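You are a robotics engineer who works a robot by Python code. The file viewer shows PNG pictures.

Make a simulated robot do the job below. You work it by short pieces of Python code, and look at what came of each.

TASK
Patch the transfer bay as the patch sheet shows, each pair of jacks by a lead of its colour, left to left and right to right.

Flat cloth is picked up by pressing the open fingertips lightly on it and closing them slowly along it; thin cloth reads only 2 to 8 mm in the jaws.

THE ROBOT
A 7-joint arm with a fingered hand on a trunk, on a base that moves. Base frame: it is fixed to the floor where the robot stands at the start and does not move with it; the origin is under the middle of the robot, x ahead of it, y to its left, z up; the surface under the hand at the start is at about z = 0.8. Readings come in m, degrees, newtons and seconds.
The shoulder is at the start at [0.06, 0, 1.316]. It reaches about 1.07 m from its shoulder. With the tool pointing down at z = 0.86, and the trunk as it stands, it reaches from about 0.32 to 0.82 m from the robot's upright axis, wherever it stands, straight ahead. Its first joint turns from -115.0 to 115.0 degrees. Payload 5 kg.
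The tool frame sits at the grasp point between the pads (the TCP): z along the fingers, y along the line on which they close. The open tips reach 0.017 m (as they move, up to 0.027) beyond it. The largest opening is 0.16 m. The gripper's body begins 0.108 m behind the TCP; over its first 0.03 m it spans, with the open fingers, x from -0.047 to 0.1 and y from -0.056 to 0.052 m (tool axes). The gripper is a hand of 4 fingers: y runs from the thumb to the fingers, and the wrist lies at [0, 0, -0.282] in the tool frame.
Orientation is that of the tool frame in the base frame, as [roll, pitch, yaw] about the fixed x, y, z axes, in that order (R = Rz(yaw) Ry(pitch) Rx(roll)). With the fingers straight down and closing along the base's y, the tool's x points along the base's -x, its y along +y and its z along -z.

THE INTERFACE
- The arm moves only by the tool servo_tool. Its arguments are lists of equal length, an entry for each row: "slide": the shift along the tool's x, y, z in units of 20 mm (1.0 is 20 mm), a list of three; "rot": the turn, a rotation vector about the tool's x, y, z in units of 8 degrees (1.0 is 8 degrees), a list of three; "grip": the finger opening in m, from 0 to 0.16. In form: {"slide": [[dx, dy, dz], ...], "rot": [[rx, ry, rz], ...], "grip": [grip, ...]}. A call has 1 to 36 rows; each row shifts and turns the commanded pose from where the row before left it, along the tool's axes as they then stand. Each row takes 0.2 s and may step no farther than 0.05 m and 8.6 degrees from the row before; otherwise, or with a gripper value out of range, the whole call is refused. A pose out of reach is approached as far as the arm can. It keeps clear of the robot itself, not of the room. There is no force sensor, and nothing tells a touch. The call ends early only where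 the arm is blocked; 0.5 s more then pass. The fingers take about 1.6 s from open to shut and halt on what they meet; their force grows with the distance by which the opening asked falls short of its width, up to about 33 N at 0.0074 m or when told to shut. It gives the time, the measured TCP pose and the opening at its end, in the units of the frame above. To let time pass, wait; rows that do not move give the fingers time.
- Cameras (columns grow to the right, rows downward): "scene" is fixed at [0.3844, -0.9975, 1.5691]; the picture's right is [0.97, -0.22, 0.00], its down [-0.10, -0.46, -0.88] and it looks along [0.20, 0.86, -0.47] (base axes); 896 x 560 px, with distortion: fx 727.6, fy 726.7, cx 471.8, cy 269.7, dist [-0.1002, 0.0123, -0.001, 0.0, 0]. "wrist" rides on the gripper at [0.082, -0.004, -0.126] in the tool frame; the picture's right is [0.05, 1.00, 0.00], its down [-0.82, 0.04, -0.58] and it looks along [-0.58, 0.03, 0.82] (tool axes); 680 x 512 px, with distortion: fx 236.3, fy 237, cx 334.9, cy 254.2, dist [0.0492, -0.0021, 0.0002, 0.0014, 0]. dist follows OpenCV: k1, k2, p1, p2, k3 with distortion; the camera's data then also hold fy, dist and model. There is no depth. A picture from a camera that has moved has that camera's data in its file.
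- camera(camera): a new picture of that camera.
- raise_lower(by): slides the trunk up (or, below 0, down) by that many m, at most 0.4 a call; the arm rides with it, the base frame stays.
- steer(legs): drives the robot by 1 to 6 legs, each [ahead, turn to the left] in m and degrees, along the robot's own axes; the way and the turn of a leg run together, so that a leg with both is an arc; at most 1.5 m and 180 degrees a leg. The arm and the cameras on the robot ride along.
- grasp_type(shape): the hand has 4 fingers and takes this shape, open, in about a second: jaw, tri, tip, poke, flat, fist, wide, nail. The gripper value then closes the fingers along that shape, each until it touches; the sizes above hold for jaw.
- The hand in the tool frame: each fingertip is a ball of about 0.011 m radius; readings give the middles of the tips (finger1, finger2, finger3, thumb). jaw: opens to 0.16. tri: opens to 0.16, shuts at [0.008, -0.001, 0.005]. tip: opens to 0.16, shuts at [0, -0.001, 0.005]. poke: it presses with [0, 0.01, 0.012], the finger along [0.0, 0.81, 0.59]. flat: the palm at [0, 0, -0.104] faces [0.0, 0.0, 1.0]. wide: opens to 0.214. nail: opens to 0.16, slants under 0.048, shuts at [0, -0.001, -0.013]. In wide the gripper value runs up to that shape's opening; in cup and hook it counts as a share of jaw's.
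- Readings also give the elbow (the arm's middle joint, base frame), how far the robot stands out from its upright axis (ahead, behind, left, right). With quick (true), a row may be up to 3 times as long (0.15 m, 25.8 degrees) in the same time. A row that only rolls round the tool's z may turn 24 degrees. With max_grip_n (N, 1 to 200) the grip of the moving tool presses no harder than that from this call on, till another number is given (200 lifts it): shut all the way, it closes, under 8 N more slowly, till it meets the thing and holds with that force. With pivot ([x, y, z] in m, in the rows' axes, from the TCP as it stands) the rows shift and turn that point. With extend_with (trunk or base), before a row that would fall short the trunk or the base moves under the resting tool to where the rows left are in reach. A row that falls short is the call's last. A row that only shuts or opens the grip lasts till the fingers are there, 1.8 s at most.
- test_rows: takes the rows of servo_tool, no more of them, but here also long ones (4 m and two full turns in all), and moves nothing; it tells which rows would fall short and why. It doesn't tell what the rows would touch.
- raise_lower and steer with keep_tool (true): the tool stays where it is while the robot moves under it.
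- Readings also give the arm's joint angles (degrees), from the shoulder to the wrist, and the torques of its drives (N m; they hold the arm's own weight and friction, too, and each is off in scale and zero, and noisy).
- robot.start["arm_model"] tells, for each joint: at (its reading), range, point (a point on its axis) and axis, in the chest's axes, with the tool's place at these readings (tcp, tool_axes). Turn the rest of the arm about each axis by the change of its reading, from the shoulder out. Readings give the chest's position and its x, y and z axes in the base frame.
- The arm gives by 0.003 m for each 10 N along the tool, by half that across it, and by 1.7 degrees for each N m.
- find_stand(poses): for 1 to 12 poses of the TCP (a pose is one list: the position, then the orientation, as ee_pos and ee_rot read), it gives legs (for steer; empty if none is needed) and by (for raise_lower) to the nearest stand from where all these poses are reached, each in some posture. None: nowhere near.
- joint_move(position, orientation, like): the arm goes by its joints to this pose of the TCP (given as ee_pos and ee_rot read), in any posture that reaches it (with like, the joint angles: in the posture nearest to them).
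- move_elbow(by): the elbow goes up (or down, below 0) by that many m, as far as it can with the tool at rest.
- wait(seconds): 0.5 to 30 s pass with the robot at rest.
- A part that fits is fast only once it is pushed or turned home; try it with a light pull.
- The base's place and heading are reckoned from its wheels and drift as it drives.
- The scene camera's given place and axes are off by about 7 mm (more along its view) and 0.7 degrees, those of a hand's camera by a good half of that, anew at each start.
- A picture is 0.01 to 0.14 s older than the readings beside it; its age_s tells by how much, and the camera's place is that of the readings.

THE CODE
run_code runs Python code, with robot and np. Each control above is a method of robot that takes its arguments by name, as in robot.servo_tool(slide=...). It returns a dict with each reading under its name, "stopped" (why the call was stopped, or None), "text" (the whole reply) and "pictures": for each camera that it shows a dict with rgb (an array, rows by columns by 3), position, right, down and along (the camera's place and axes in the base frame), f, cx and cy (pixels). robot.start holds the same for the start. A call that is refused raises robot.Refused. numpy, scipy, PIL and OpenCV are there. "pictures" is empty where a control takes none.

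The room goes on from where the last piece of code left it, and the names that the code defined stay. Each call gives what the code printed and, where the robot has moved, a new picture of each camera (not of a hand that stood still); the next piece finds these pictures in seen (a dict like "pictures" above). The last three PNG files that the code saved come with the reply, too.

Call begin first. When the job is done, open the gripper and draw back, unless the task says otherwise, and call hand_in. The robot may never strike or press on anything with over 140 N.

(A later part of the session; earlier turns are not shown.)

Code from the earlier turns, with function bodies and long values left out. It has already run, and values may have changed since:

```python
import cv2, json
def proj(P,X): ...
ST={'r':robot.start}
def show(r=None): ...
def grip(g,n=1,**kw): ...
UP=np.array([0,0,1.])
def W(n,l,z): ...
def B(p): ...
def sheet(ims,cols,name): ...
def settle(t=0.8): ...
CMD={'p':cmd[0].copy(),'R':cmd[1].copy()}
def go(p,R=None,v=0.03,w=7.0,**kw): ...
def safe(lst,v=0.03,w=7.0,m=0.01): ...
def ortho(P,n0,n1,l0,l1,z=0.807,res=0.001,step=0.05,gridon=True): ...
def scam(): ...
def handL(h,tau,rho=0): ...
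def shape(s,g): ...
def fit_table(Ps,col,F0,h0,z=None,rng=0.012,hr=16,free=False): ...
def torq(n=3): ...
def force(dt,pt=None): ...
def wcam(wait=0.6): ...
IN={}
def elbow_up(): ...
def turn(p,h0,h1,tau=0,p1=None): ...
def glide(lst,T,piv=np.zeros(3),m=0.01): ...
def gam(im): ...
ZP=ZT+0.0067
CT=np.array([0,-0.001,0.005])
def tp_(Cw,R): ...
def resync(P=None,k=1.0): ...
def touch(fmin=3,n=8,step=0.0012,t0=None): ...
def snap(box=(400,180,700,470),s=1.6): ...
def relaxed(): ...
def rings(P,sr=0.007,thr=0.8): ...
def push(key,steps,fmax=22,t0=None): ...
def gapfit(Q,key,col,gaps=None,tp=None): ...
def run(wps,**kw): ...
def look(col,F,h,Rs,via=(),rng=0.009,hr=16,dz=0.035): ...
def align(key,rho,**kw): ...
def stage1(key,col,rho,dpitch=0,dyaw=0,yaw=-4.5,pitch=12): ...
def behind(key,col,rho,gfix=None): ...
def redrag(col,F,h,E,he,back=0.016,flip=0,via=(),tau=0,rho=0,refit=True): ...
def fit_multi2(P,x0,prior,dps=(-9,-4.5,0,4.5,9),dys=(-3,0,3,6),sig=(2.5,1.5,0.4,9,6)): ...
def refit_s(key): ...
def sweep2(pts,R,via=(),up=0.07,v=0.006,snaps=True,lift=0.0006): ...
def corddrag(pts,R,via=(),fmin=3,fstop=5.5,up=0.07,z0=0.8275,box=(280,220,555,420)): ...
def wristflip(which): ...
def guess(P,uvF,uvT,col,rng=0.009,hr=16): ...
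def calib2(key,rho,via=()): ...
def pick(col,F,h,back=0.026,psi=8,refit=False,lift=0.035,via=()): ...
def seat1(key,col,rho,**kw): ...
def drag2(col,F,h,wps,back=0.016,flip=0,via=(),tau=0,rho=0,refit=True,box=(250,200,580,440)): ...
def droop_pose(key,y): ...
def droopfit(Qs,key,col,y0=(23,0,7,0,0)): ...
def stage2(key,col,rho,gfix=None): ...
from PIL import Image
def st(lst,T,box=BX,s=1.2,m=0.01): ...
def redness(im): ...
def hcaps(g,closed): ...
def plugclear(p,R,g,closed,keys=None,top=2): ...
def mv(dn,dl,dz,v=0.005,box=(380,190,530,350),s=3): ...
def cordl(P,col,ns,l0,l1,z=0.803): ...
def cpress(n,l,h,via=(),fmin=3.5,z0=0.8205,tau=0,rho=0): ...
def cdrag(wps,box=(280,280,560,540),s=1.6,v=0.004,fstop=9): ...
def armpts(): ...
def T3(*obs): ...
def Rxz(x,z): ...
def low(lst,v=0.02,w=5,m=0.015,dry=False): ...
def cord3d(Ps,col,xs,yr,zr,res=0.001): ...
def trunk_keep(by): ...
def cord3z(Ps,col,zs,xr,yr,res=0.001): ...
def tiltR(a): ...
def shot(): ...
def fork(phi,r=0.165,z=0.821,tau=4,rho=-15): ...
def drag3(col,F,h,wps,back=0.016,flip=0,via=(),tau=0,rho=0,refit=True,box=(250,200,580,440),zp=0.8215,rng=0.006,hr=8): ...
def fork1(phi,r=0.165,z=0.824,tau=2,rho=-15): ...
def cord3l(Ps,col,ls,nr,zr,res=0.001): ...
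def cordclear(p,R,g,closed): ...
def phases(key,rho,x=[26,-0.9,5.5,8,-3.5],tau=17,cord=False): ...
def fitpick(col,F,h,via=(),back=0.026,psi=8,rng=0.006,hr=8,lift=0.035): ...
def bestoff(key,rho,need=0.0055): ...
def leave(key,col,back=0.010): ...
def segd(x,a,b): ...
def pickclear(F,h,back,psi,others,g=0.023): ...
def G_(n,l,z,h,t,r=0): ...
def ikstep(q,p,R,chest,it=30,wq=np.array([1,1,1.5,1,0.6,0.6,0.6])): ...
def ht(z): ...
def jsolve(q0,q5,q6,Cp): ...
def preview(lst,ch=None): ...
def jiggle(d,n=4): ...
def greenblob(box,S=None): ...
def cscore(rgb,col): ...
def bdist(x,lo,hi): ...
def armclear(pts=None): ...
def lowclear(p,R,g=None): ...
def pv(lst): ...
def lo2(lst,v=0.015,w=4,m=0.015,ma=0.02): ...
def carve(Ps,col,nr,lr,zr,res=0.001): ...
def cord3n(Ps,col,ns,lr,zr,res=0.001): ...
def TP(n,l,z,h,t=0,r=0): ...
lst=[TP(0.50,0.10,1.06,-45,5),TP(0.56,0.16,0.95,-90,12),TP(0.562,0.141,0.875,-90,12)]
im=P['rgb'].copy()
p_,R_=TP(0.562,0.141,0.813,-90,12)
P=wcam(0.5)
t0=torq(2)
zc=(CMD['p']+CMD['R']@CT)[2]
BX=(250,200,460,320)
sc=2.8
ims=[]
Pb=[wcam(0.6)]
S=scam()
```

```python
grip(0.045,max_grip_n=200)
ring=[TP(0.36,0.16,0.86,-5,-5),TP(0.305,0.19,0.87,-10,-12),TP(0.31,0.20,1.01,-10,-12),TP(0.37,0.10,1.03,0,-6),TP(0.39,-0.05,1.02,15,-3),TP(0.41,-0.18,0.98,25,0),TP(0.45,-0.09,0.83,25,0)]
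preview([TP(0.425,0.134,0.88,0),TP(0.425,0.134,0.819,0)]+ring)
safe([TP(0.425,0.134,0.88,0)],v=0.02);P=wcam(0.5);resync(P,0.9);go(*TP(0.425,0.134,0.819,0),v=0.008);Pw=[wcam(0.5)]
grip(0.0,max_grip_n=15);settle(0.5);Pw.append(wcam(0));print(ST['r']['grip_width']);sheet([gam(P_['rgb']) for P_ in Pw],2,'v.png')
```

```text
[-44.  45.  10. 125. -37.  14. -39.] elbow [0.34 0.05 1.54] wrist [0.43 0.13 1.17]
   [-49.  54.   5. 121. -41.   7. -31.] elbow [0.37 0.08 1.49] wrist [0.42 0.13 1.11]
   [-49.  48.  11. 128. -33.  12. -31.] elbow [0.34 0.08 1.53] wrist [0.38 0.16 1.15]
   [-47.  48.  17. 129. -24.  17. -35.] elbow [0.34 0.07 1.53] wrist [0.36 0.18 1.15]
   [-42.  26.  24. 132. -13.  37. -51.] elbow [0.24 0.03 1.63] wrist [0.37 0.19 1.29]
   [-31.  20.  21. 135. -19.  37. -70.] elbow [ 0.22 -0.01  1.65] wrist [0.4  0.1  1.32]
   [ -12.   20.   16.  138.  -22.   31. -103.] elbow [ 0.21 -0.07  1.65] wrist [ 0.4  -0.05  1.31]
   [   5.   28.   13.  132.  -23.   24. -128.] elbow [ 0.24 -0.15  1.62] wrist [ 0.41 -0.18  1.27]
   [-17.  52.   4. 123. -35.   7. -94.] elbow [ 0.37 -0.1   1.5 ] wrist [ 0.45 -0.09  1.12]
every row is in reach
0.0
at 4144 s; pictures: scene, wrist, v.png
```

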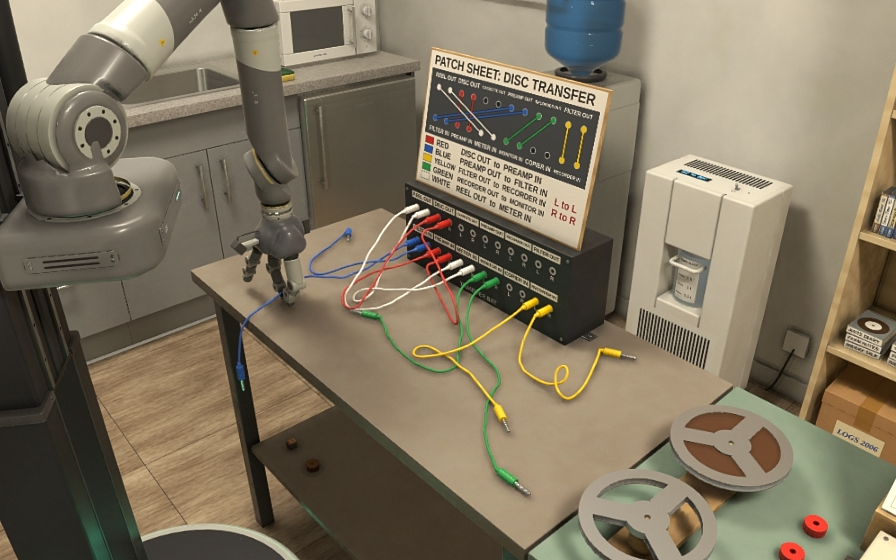

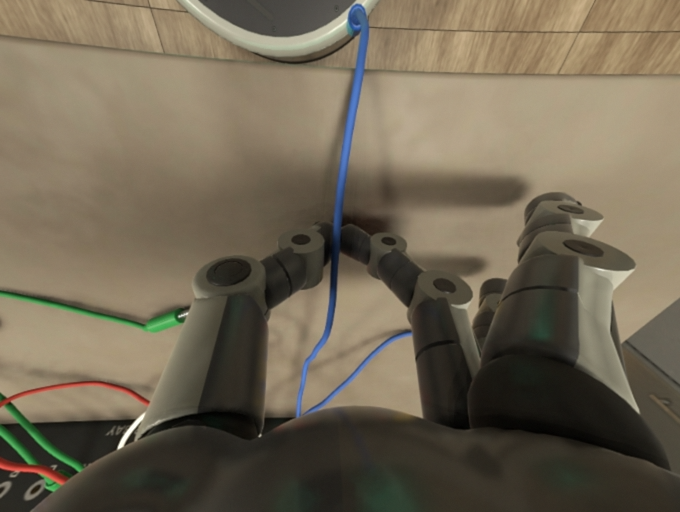

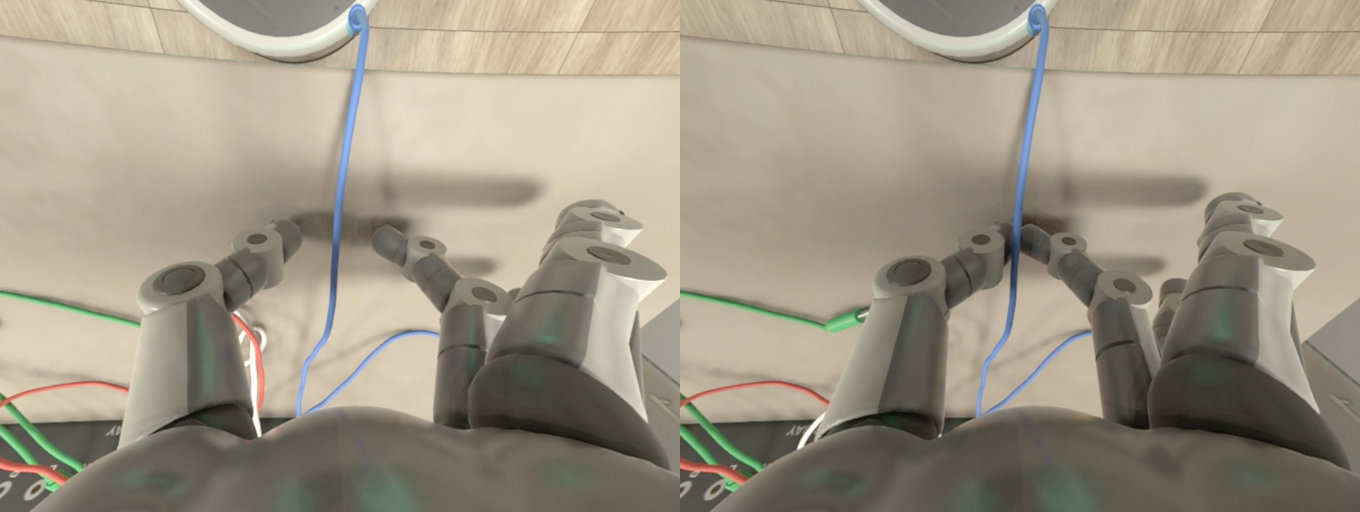

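```python
BX=(170,150,470,420);sc=1.9;ims=[]
glide(ring[:2],4,m=-0.01);ims.append(snap(BX,sc));Pw=[wcam(0)];show()
glide([TP(0.31,0.20,0.94,-10,-12)],2.4);ims.append(snap(BX,sc));Pw.append(wcam(0))
glide(ring[2:3],2.4);ims.append(snap(BX,sc));show();sheet(ims,3,'v.png')
```

```text
t 4148.5 p [0.169, 0.3188, 0.8744] [179.9, -11.7, -160.1] g 0.0 q [-46.4, 47.7, 18.2, 129.7, -27.9, 16.5, -30.6]
t 4154.7 p [0.1714, 0.3307, 1.0164] [-179.8, -11.9, -160.6] g 0.0 q [-34.8, 27.7, 32.8, 132.5, -21.2, 38.0, -43.4]
at 4155 s; pictures: scene, wrist, v.png
```

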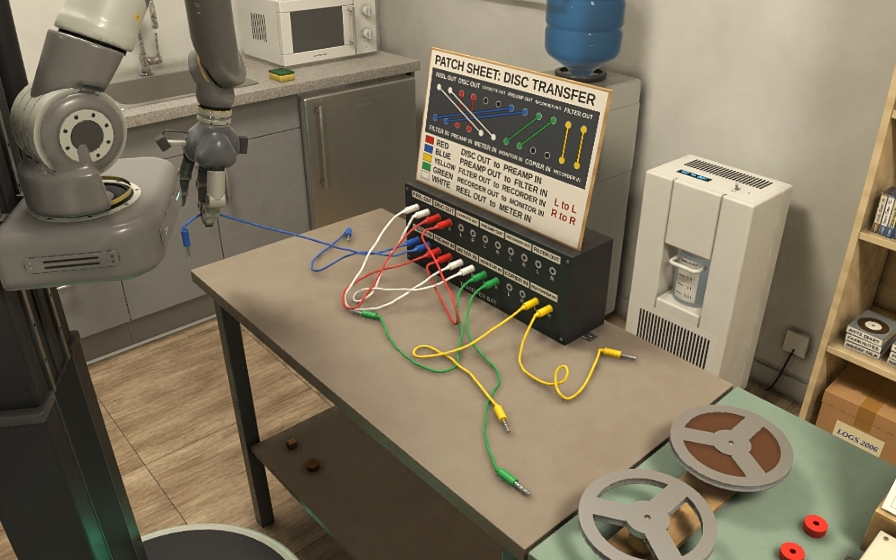

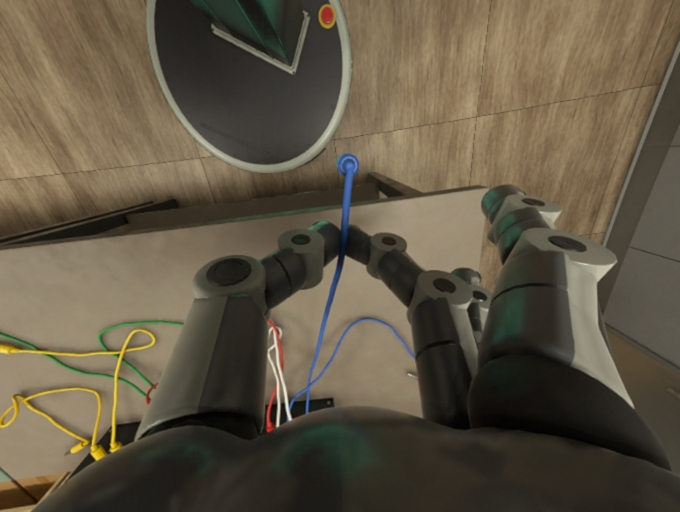

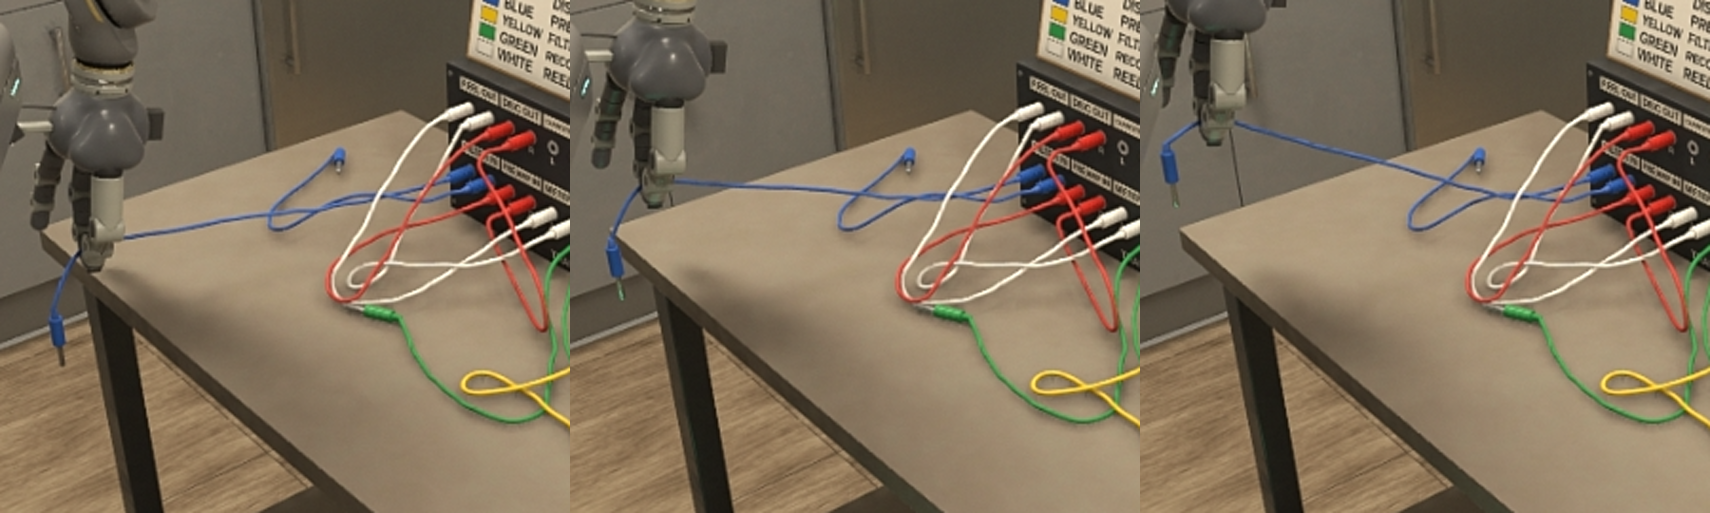

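```python
BX=(250,160,520,420);sc=2.1;ims=[]
for tgt in (TP(0.345,0.08,1.03,0,-8),TP(0.375,-0.05,1.02,15,-4),TP(0.425,-0.15,0.97,25,0)):
    glide([tgt],3);ims.append(snap(BX,sc))
show();sheet(ims,3,'v.png')
```

```text
t 4166.2 p [0.4396, 0.0826, 0.9764] [-179.8, -0.3, -125.7] g 0.0 q [9.6, 31.4, 24.0, 131.8, -40.8, 26.3, -107.8]
at 4166 s; pictures: scene, wrist, v.png
```

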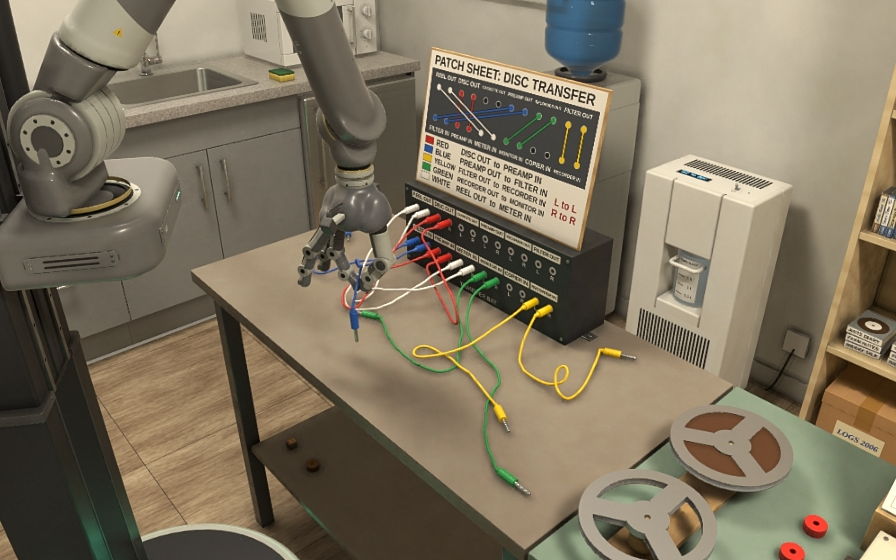

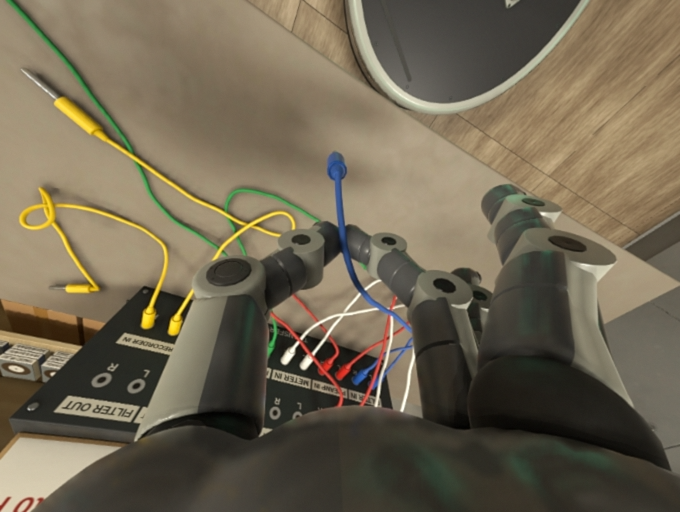

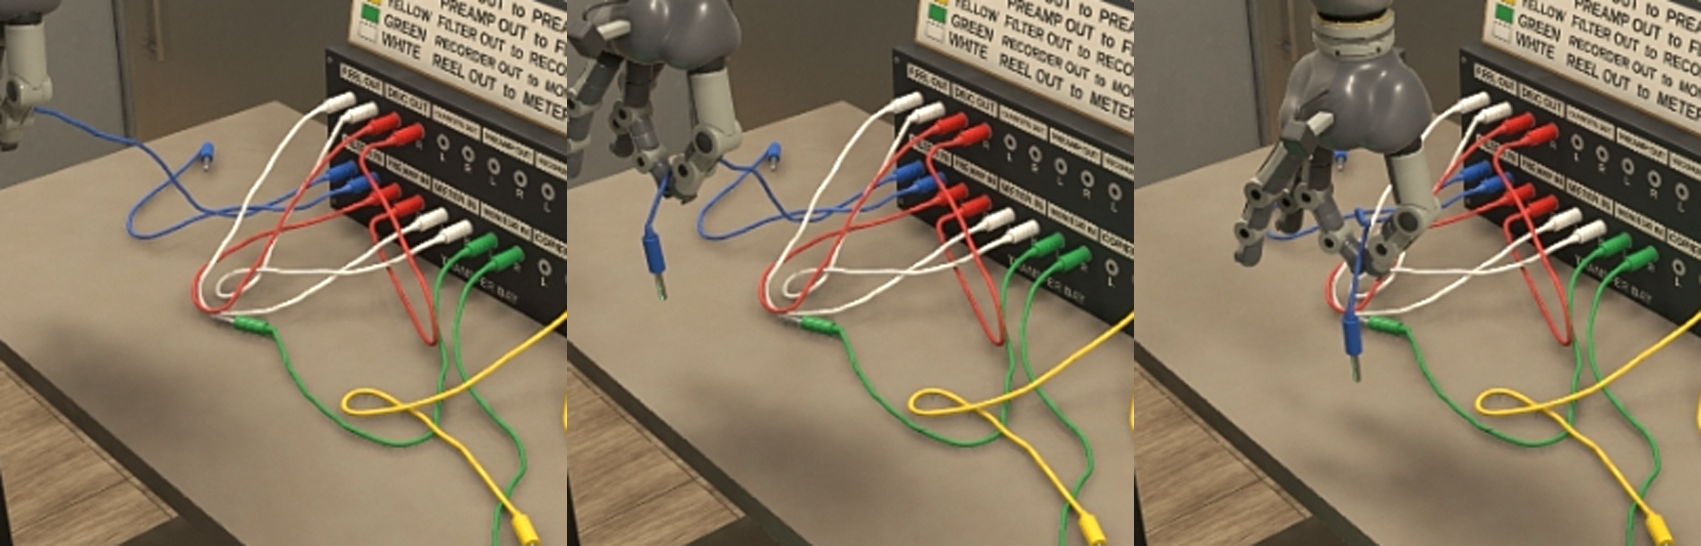

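```python
lay=[TP(0.445,-0.15,0.94,60,0),TP(0.445,-0.145,0.90,65,0),TP(0.445,-0.115,0.86,68,0),TP(0.44,-0.085,0.825,70,0)];preview(lay)
BX=(270,220,520,430);sc=2.3;ims=[]
glide(lay[:2],3.6);ims.append(snap(BX,sc));glide(lay[2:3],2);ims.append(snap(BX,sc));glide(lay[3:],2,m=-0.01);ims.append(snap(BX,sc));show();sheet(ims,3,'v.png')
```

```text
[  10.   39.   25.  127.  -50.   26. -135.] elbow [ 0.27 -0.19  1.58] wrist [ 0.44 -0.15  1.23]
   [   8.   44.   23.  126.  -59.   23. -129.] elbow [ 0.3  -0.2   1.55] wrist [ 0.44 -0.14  1.19]
   [   1.   50.   20.  125.  -71.   19. -116.] elbow [ 0.33 -0.18  1.52] wrist [ 0.44 -0.11  1.15]
   [ -5.  55.  17. 124. -85.  16. -99.] elbow [ 0.36 -0.16  1.49] wrist [ 0.44 -0.08  1.11]
every row is in reach
t 4176.7 p [0.4204, 0.1444, 0.8304] [179.9, -0.2, -80.4] g 0.0 q [-14.8, 52.6, 7.2, 124.8, -64.9, 7.6, -109.5]
at 4177 s; pictures: scene, wrist, v.png
```

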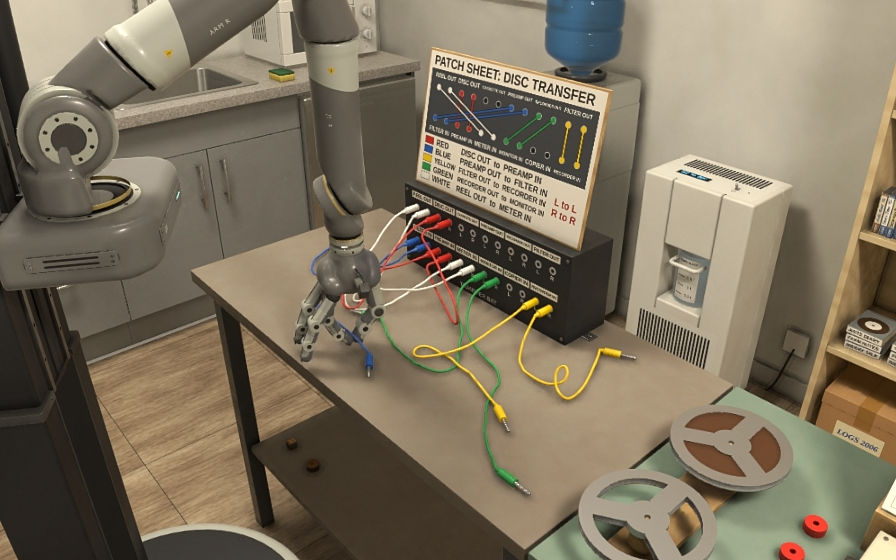

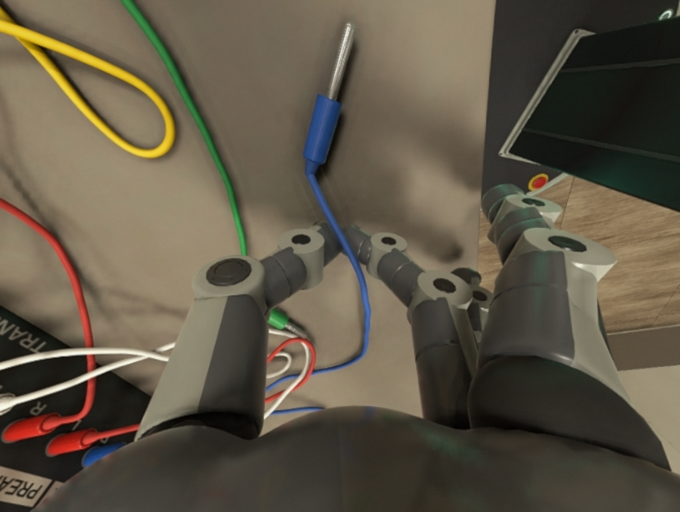

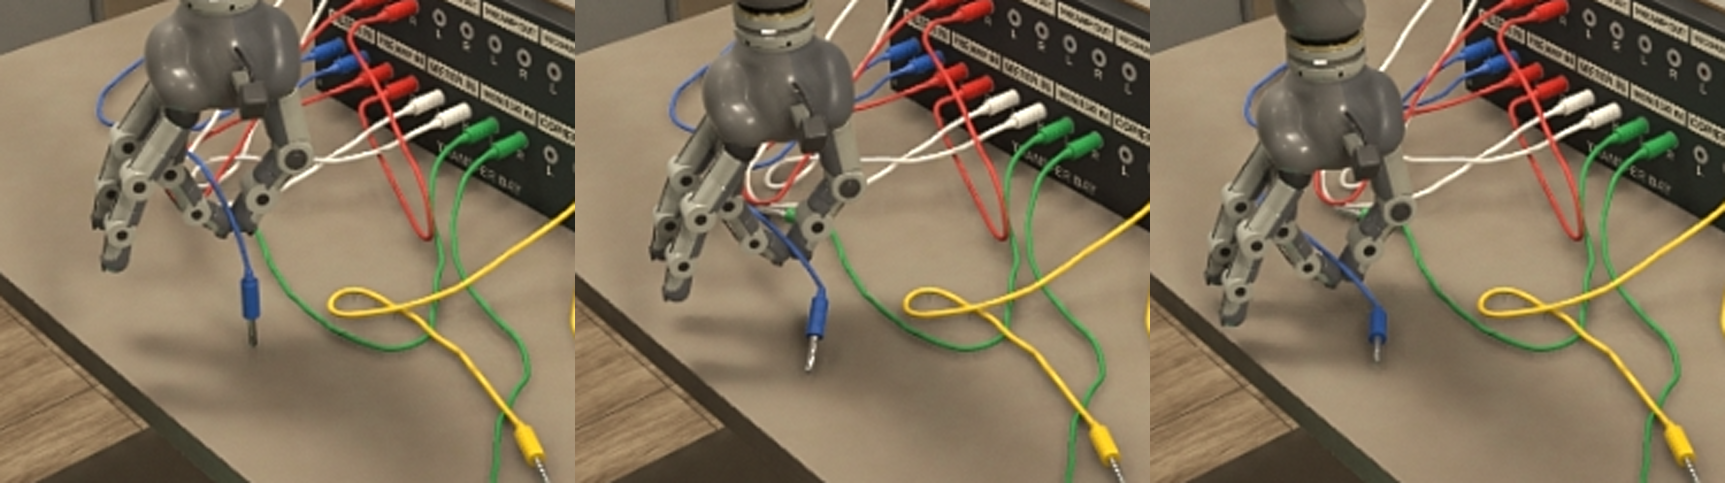

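```python
BX=(270,240,470,410);sc=2.2;ims=[]
glide([TP(0.468,-0.088,0.818,66,0)],2,m=-0.01);ims.append(snap(BX,sc))
grip(0.012,max_grip_n=200);settle(0.5);ims.append(snap(BX,sc));grip(0.03);settle(0.5);ims.append(snap(BX,sc));Pw=[wcam(0)]
grip(0.05);settle(0.5);ims.append(snap(BX,sc));sheet(ims,4,'v.png')
```

```text
at 4184 s; pictures: scene, wrist, v.png
```

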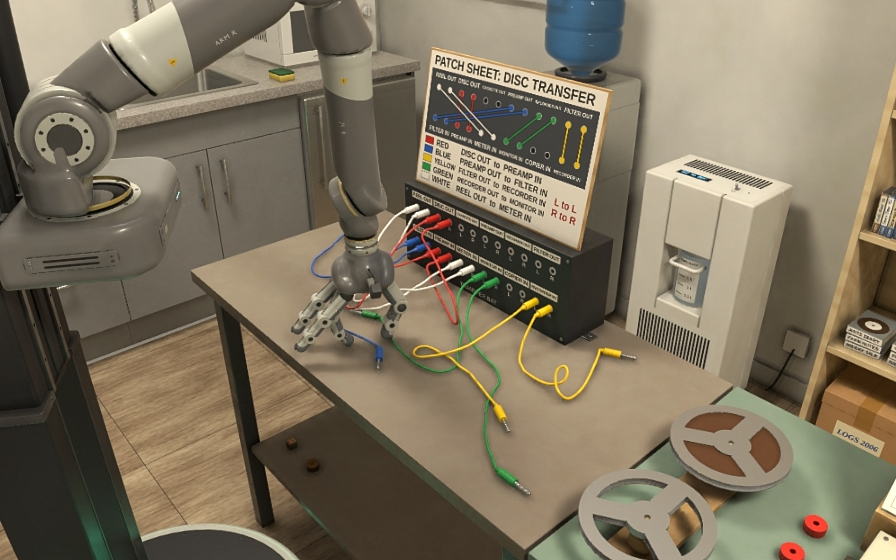

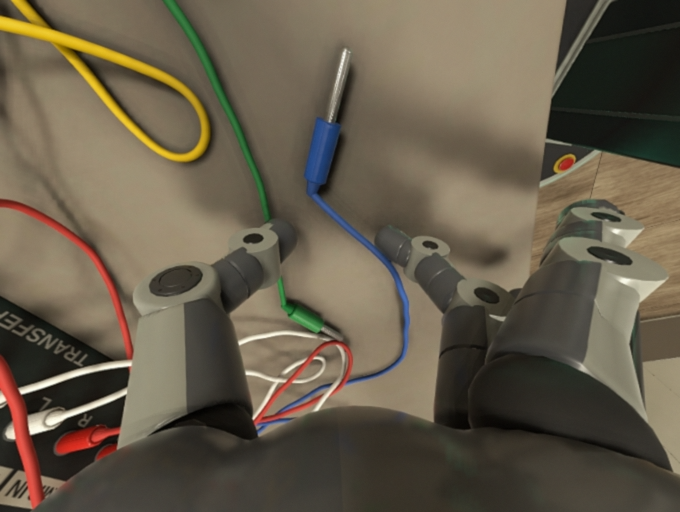

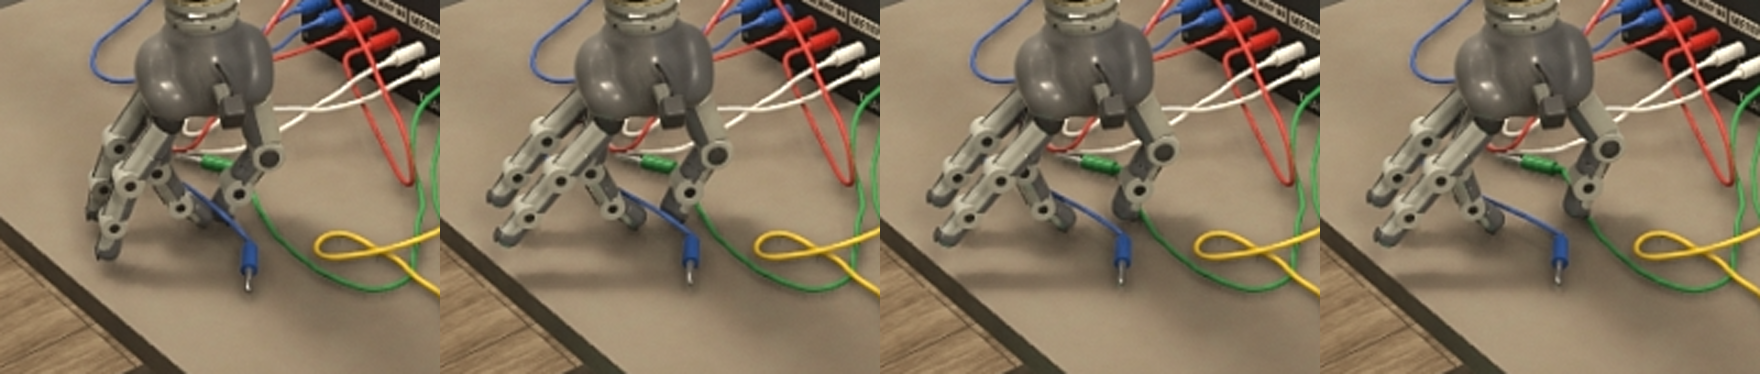

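```python
ims=[]
glide([TP(0.448,-0.08,0.826,66,0,10)],2,m=-0.01);ims.append(snap(BX,sc));Pw=[wcam(0)]
glide([TP(0.428,-0.072,0.838,66,0,20)],2,m=-0.01);ims.append(snap(BX,sc));Pw.append(wcam(0))
sheet(ims,2,'v.png');sheet([gam(P_['rgb']) for P_ in Pw],2,'o.png');show()
```

```text
t 4188.2 p [0.4056, 0.1511, 0.8432] [160.0, 0.0, -84.5] g 0.0494 q [7.2, 62.4, 30.5, 111.1, -52.1, 45.8, -146.7]
at 4188 s; pictures: scene, wrist, v.png, o.png
```

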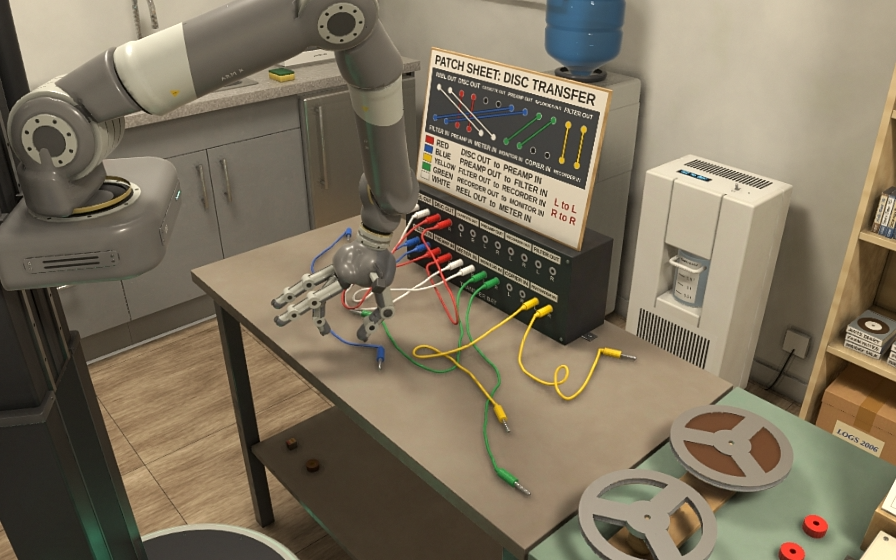

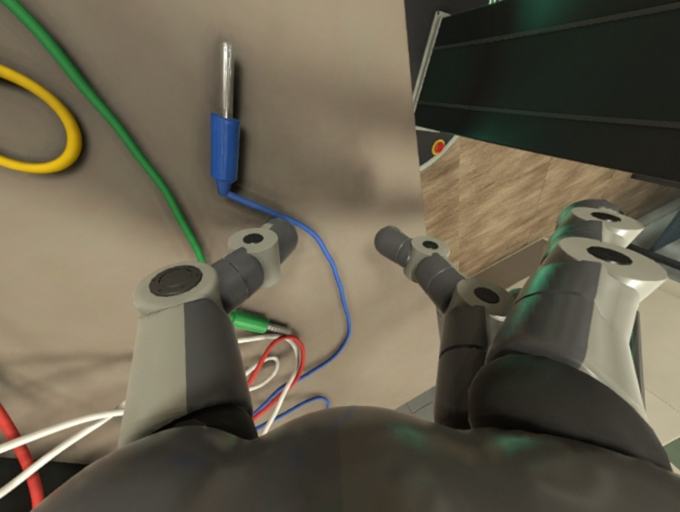

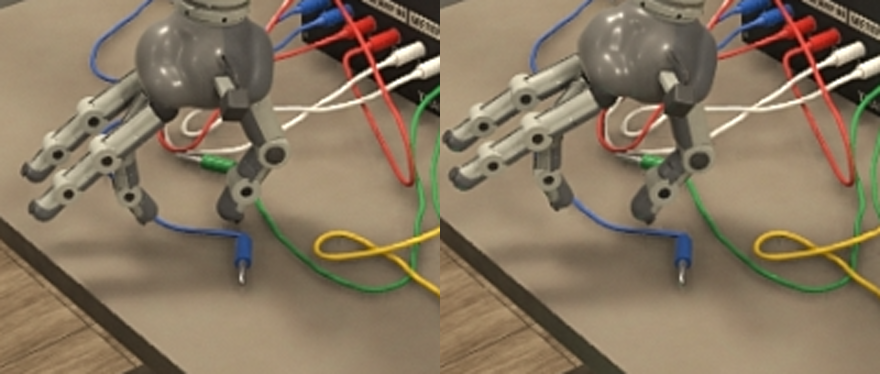

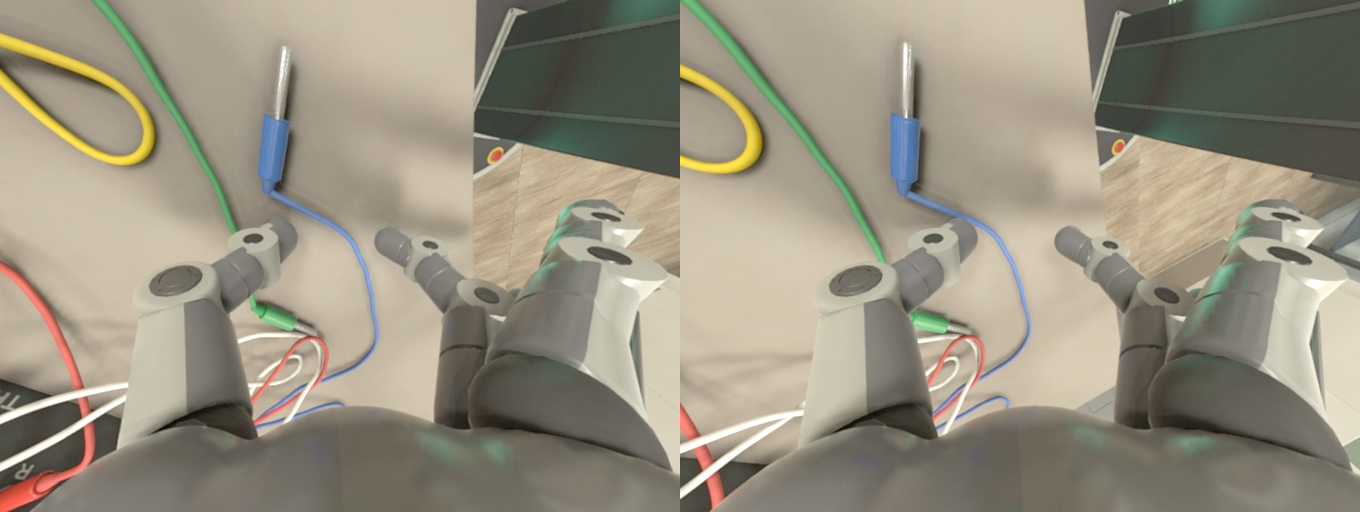

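```python
safe([TP(0.43,-0.08,0.90,66,0,12),TP(0.44,-0.12,0.98,50,0,0)],v=0.02,m=-0.01);shape('nail',0.023);elbow_up();resync()
lst=turn(W(0.44,-0.12,0.98),50,-112,0,W(0.46,-0.15,0.93));preview(lst);safe(lst,v=0.02,w=8);P=wcam(0.6);resync(P);Pb=[P]
Image.fromarray(ortho(P,0.32,0.72,-0.36,0.14,res=0.0005)).save('o.png');show()
```

```text
[  1.  34.  18. 129. -34.  25. -81.] elbow [ 0.27 -0.14  1.6 ] wrist [ 0.45 -0.13  1.25]
   [ -3.  36.  12. 127. -27.  22. -34.] elbow [ 0.29 -0.14  1.59] wrist [ 0.45 -0.14  1.23]
   [ -8.  39.   5. 125. -16.  20.  11.] elbow [ 0.31 -0.13  1.58] wrist [ 0.46 -0.15  1.21]
every row is in reach
t 4201.0 p [0.4732, 0.1001, 0.9293] [-179.9, 0.1, 97.4] g 0.0234 q [-24.1, 39.3, -11.5, 124.3, 17.9, 21.3, -19.9]
at 4201 s; pictures: scene, wrist, o.png
```

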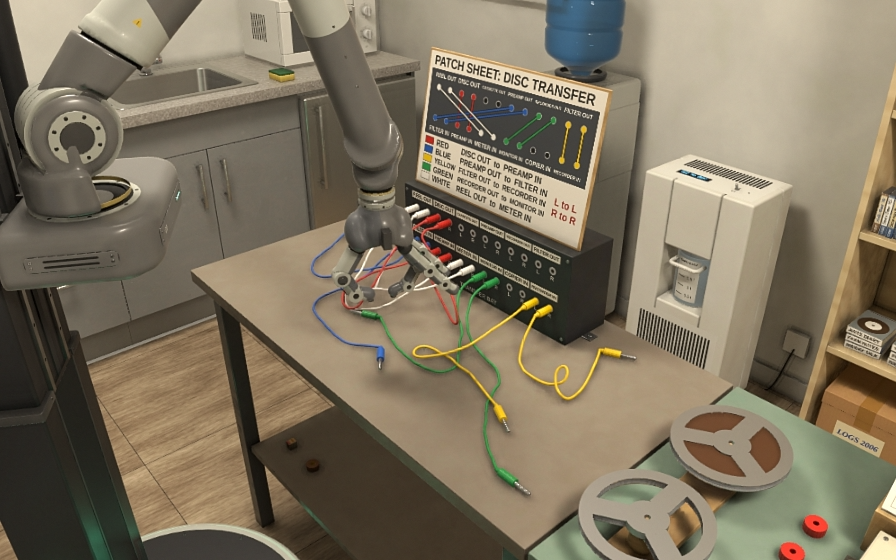

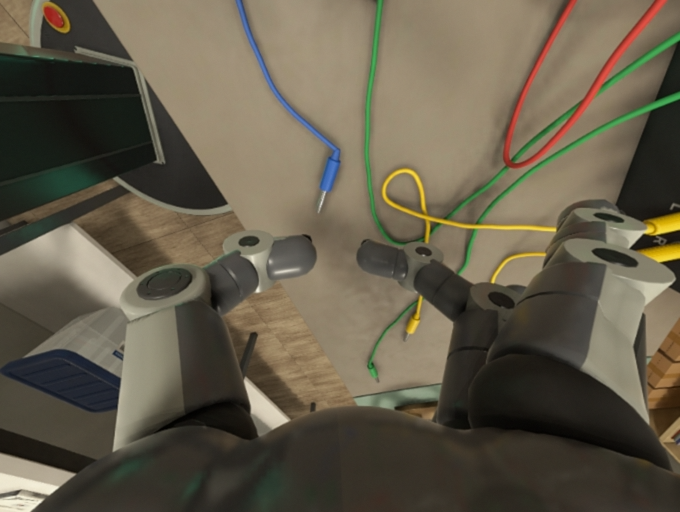

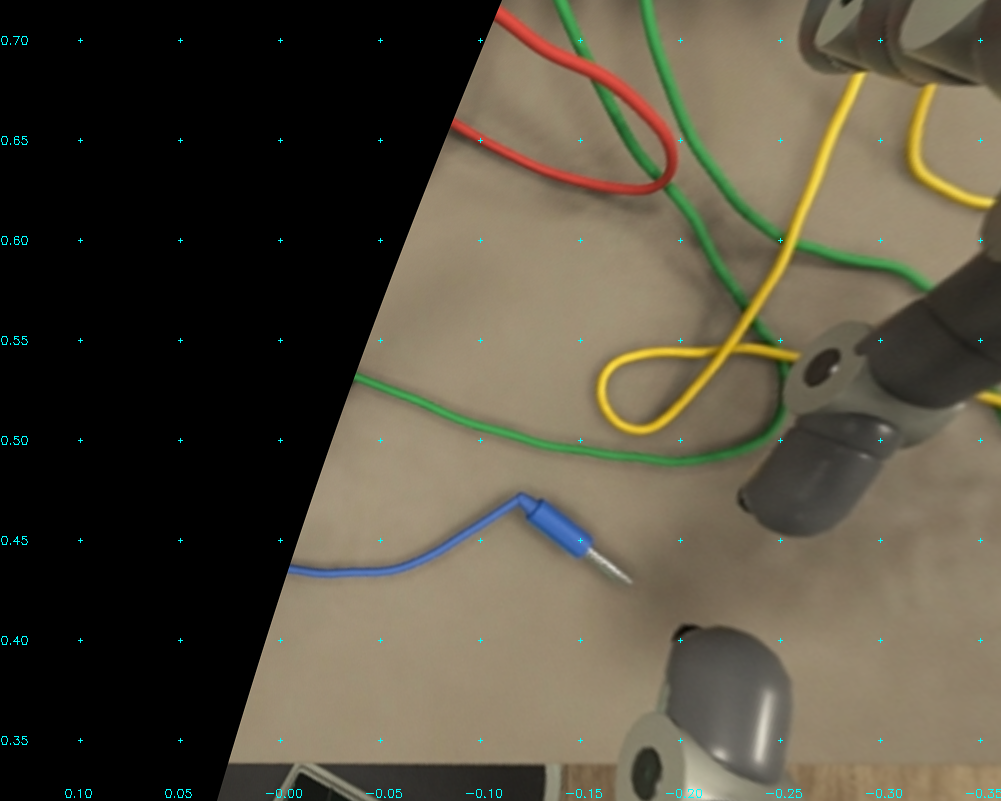

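```python
Fb,hb,c,a=fit_table([P],'blue',W(0.446,-0.153,ZP),-128,rng=0.003,hr=8);print(B(Fb),hb,c)
go(CMD['p']+UP*0.03)
Fb,hb=drag3('blue',Fb,hb,[(0.445,-0.130,-110),(0.432,-0.118,-90)],back=0.014,box=(290,280,470,410),rng=0.003,zp=0.8225)
```

```text
[ 0.4467 -0.1516  0.8072] -127.02261328204015 -1.3696877884851413
look [ 0.4473 -0.1519  0.8072] -126.9 -1.26
press [1.1 0.7 2.2] 0.8225 0.0039
press [1.6 0.2 0.8] 0.822 0.0051
press [-0.1  0.3  4.5] 0.8214 0.0051
after [ 0.4363 -0.133   0.8072] -93.0 -1.26
at 4230 s; pictures: scene, wrist, o.png, v.png
```

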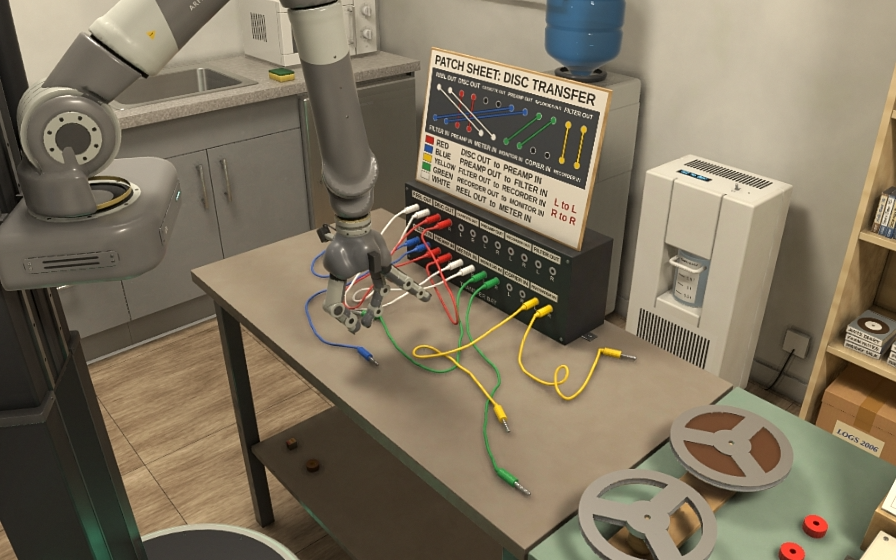

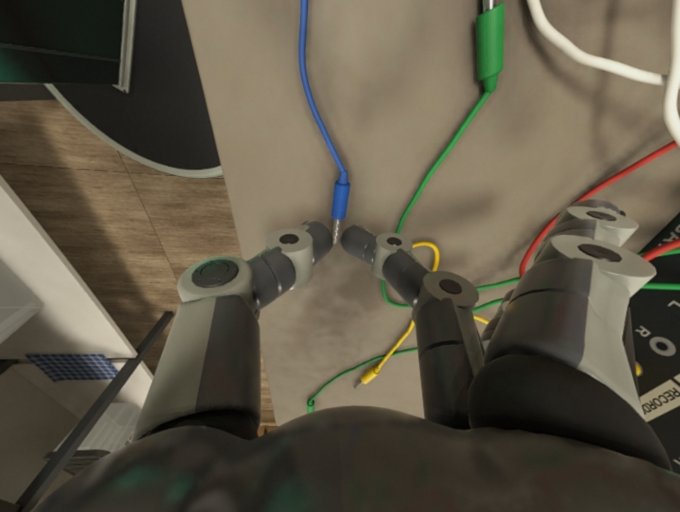

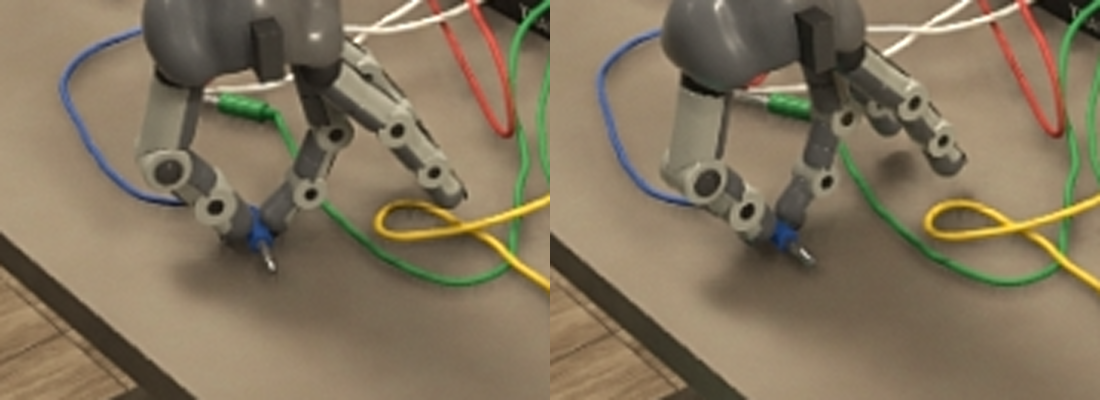

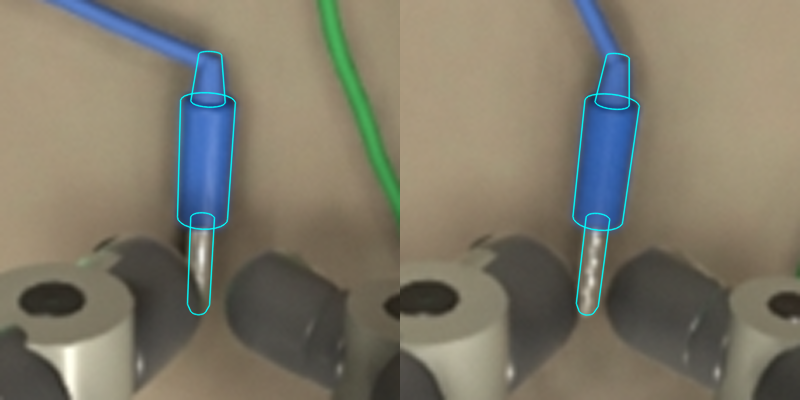

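```python
key=('T',7);col='blue';SKIP={key};IN['x']=np.array([26.3,-0.9,5.9,10,-4.5])
for r_ in (32,40,48): print(r_);phases(key,r_)
go(CMD['p']+UP*0.04)
v=fitpick('blue',Fb,hb,back=0.027,psi=8,rng=0.003); sheet(v,3,'v.png')
car=[G_(0.42,-0.08,0.95,-75,18,0),G_(0.42,-0.05,1.12,-60,28,0),G_(0.52,-0.12,1.15,-40,25,5),G_(0.60,-0.14,1.08,-12,14,18),G_(0.648,-0.126,0.985,5,8,31)];preview(car)
```

```text
32
rho 32
  cal0     [(77.1, 's3/T4')]  table 155 every row is in reach

  cal1     [(74.3, 's3/T4')]  table 157 
  cal2     [(65.1, 's3/T4')]  table 134 
  align    [(34.4, 's3/T4')]  table 117 
  feed     [(33.0, 's3/T4')]  table 117 
  open13   [(46.2, 'th/B8')]  table 116 
  sh open  [(45.6, 'th/B8')]  table 111 
  sh end   [(44.6, 'th/B8')]  table 116 every row is in reach

  leave    [(42.1, 'th/B8')]  table 111 
40
rho 40
  cal0     [(87.1, 'th/B8')]  table 148 every row is in reach

  cal1     [(86.5, 'th/B8')]  table 150 
  cal2     [(71.5, 'th/B8')]  table 127 
  align    [(47.6, 'th/B8')]  table 112 
  feed     [(41.5, 'th/B8')]  table 112 
  open13   [(40.2, 'th/B8')]  table 110 
  sh open  [(39.8, 'th/B8')]  table 105 
  sh end   [(39.8, 'th/B8')]  table 111 every row is in reach

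  leave    [(36.2, 'th/B8')]  table 105 
48
rho 48
  cal0     [(80.3, 'th/B8')]  table 141 every row is in reach

  cal1     [(79.8, 'th/B8')]  table 143 
  cal2     [(65.1, 'th/B8')]  table 120 
  align    [(42.7, 'th/B8')]  table 107 
  feed     [(36.3, 'th/B8')]  table 107 
  open13   [(34.7, 'th/B8')]  table 105 
  sh open  [(34.6, 'th/B8')]  table 100 
  sh end   [(35.6, 'th/B8')]  table 106 every row is in reach

  leave    [(30.9, 'th/B8')]  table 99 
fit [ 0.4367 -0.1339  0.8072] -92.5 -1.06
fit [ 0.4367 -0.1339  0.8072] -92.5 0 shift [0. 0. 0.] off [-0.6799  1.6034  0.8888] [-36.9, 54.2, -11.5, 126.4, 13.3, -3.0, -16.5]
  z 0.8147 cmd 0.8145 f [-0.   0.3  0.3]
  z 0.8137 cmd 0.8133 f [0.1 0.4 1.8]
  z 0.8137 cmd 0.8121 f [-0.1  0.3  1. ]
  z 0.8125 cmd 0.8109 f [-0.1 -0.2  1.5]
  z 0.8127 cmd 0.8097 f [-0.8 -0.3  5.3]
pinch-aim [ 0.6  0.2 -0.8]
  cands [(42.3, 26.6, 10.2), (42.3, 26.6, 10.2), (42.2, 26.6, 10.1)]
width 0.0084 0.0065 x [26.57 -0.7   6.16 10.16 -5.83] {0: (6.0, 0.05), 1: (4.0, -0.43), 2: (9.4, 0.09), 3: (11.0, -0.0), 4: (3.0, 0.12), 5: (3.4, 0.17)}
   [-64.  40. -30. 137.   9.   6. -17.] elbow [0.29 0.11 1.57] wrist [0.4  0.   1.21]
   [-102.   13.  -58.  143.  -45.   32.   10.] elbow [0.12 0.06 1.67] wrist [0.36 0.06 1.36]
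   [-73.  12. -52. 134.  -5.  18. -58.] elbow [0.15 0.02 1.67] wrist [ 0.42 -0.06  1.39]
   [ -39.   35.  -36.  113.   49.   52. -159.] elbow [ 0.3  -0.01  1.6 ] wrist [ 0.52 -0.2   1.33]
   [ -29.   59.  -32.   87.   42.   81. -179.] elbow [ 0.4  -0.06  1.47] wrist [ 0.62 -0.26  1.21]
every row is in reach
at 4254 s; pictures: scene, wrist, v.png
```

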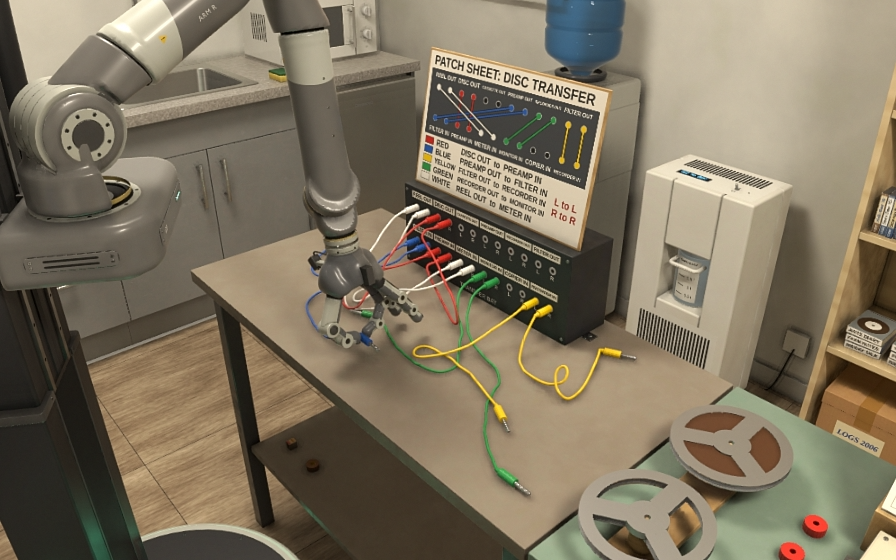

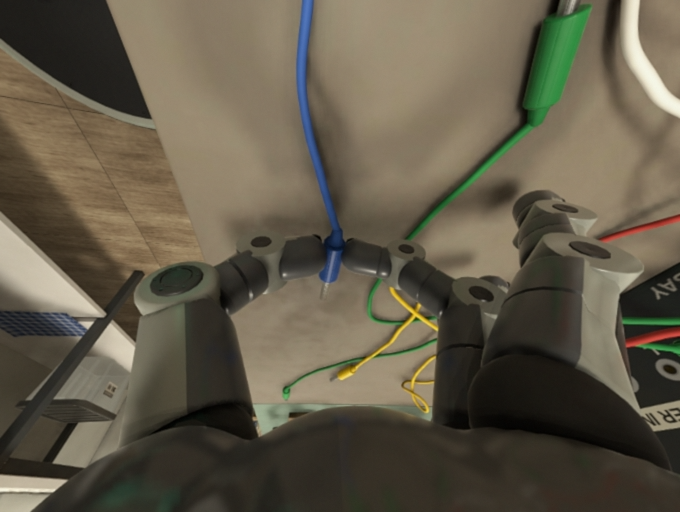

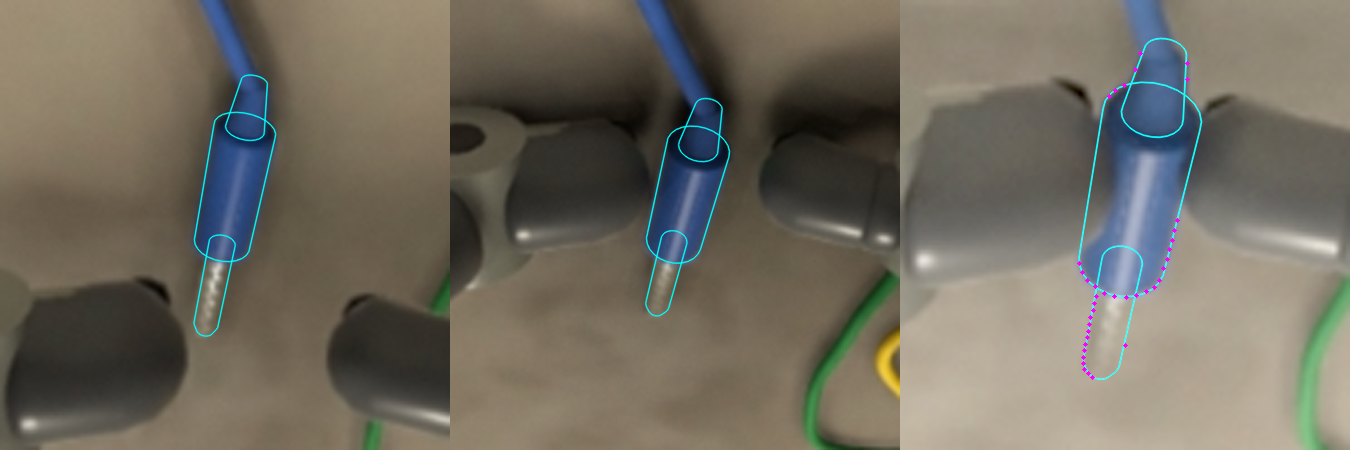

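```python
rho=36;show()
car=[G_(0.45,-0.10,0.89,-82,2,0),G_(0.45,-0.08,1.0,-65,2,0),G_(0.45,-0.06,1.12,-50,8,0),G_(0.53,-0.12,1.15,-30,12,5),G_(0.60,-0.14,1.08,-8,10,20),G_(0.648,-0.126,0.985,5,8,35)];preview(car)
```

```text
t 4254.1 p [0.4369, 0.1236, 0.8327] [178.3, 9.9, 124.8] g 0.0065 q [-36.8, 53.4, -11.8, 126.5, 12.7, -2.3, -16.6]
   [-25.  46.  -4. 126.   6.   9. -26.] elbow [ 0.36 -0.06  1.54] wrist [ 0.45 -0.09  1.16]
   [-28.  28.  -4. 131.  -5.  23. -38.] elbow [ 0.27 -0.04  1.62] wrist [ 0.45 -0.07  1.27]
   [-33.   9.  -4. 133. -20.  38. -42.] elbow [ 0.16 -0.03  1.67] wrist [ 0.43 -0.03  1.39]
   [-23.  13.  -5. 123.  -6.  36. -83.] elbow [ 0.18 -0.05  1.67] wrist [ 0.47 -0.11  1.41]
   [ -10.   32.   -2.  107.   24.   47. -142.] elbow [ 0.28 -0.11  1.6 ] wrist [ 0.54 -0.22  1.33]
   [  -6.   56.   -0.   85.   23.   68. -164.] elbow [ 0.37 -0.17  1.48] wrist [ 0.62 -0.28  1.2 ]
every row is in reach
at 4254 s; pictures: scene, wrist
```

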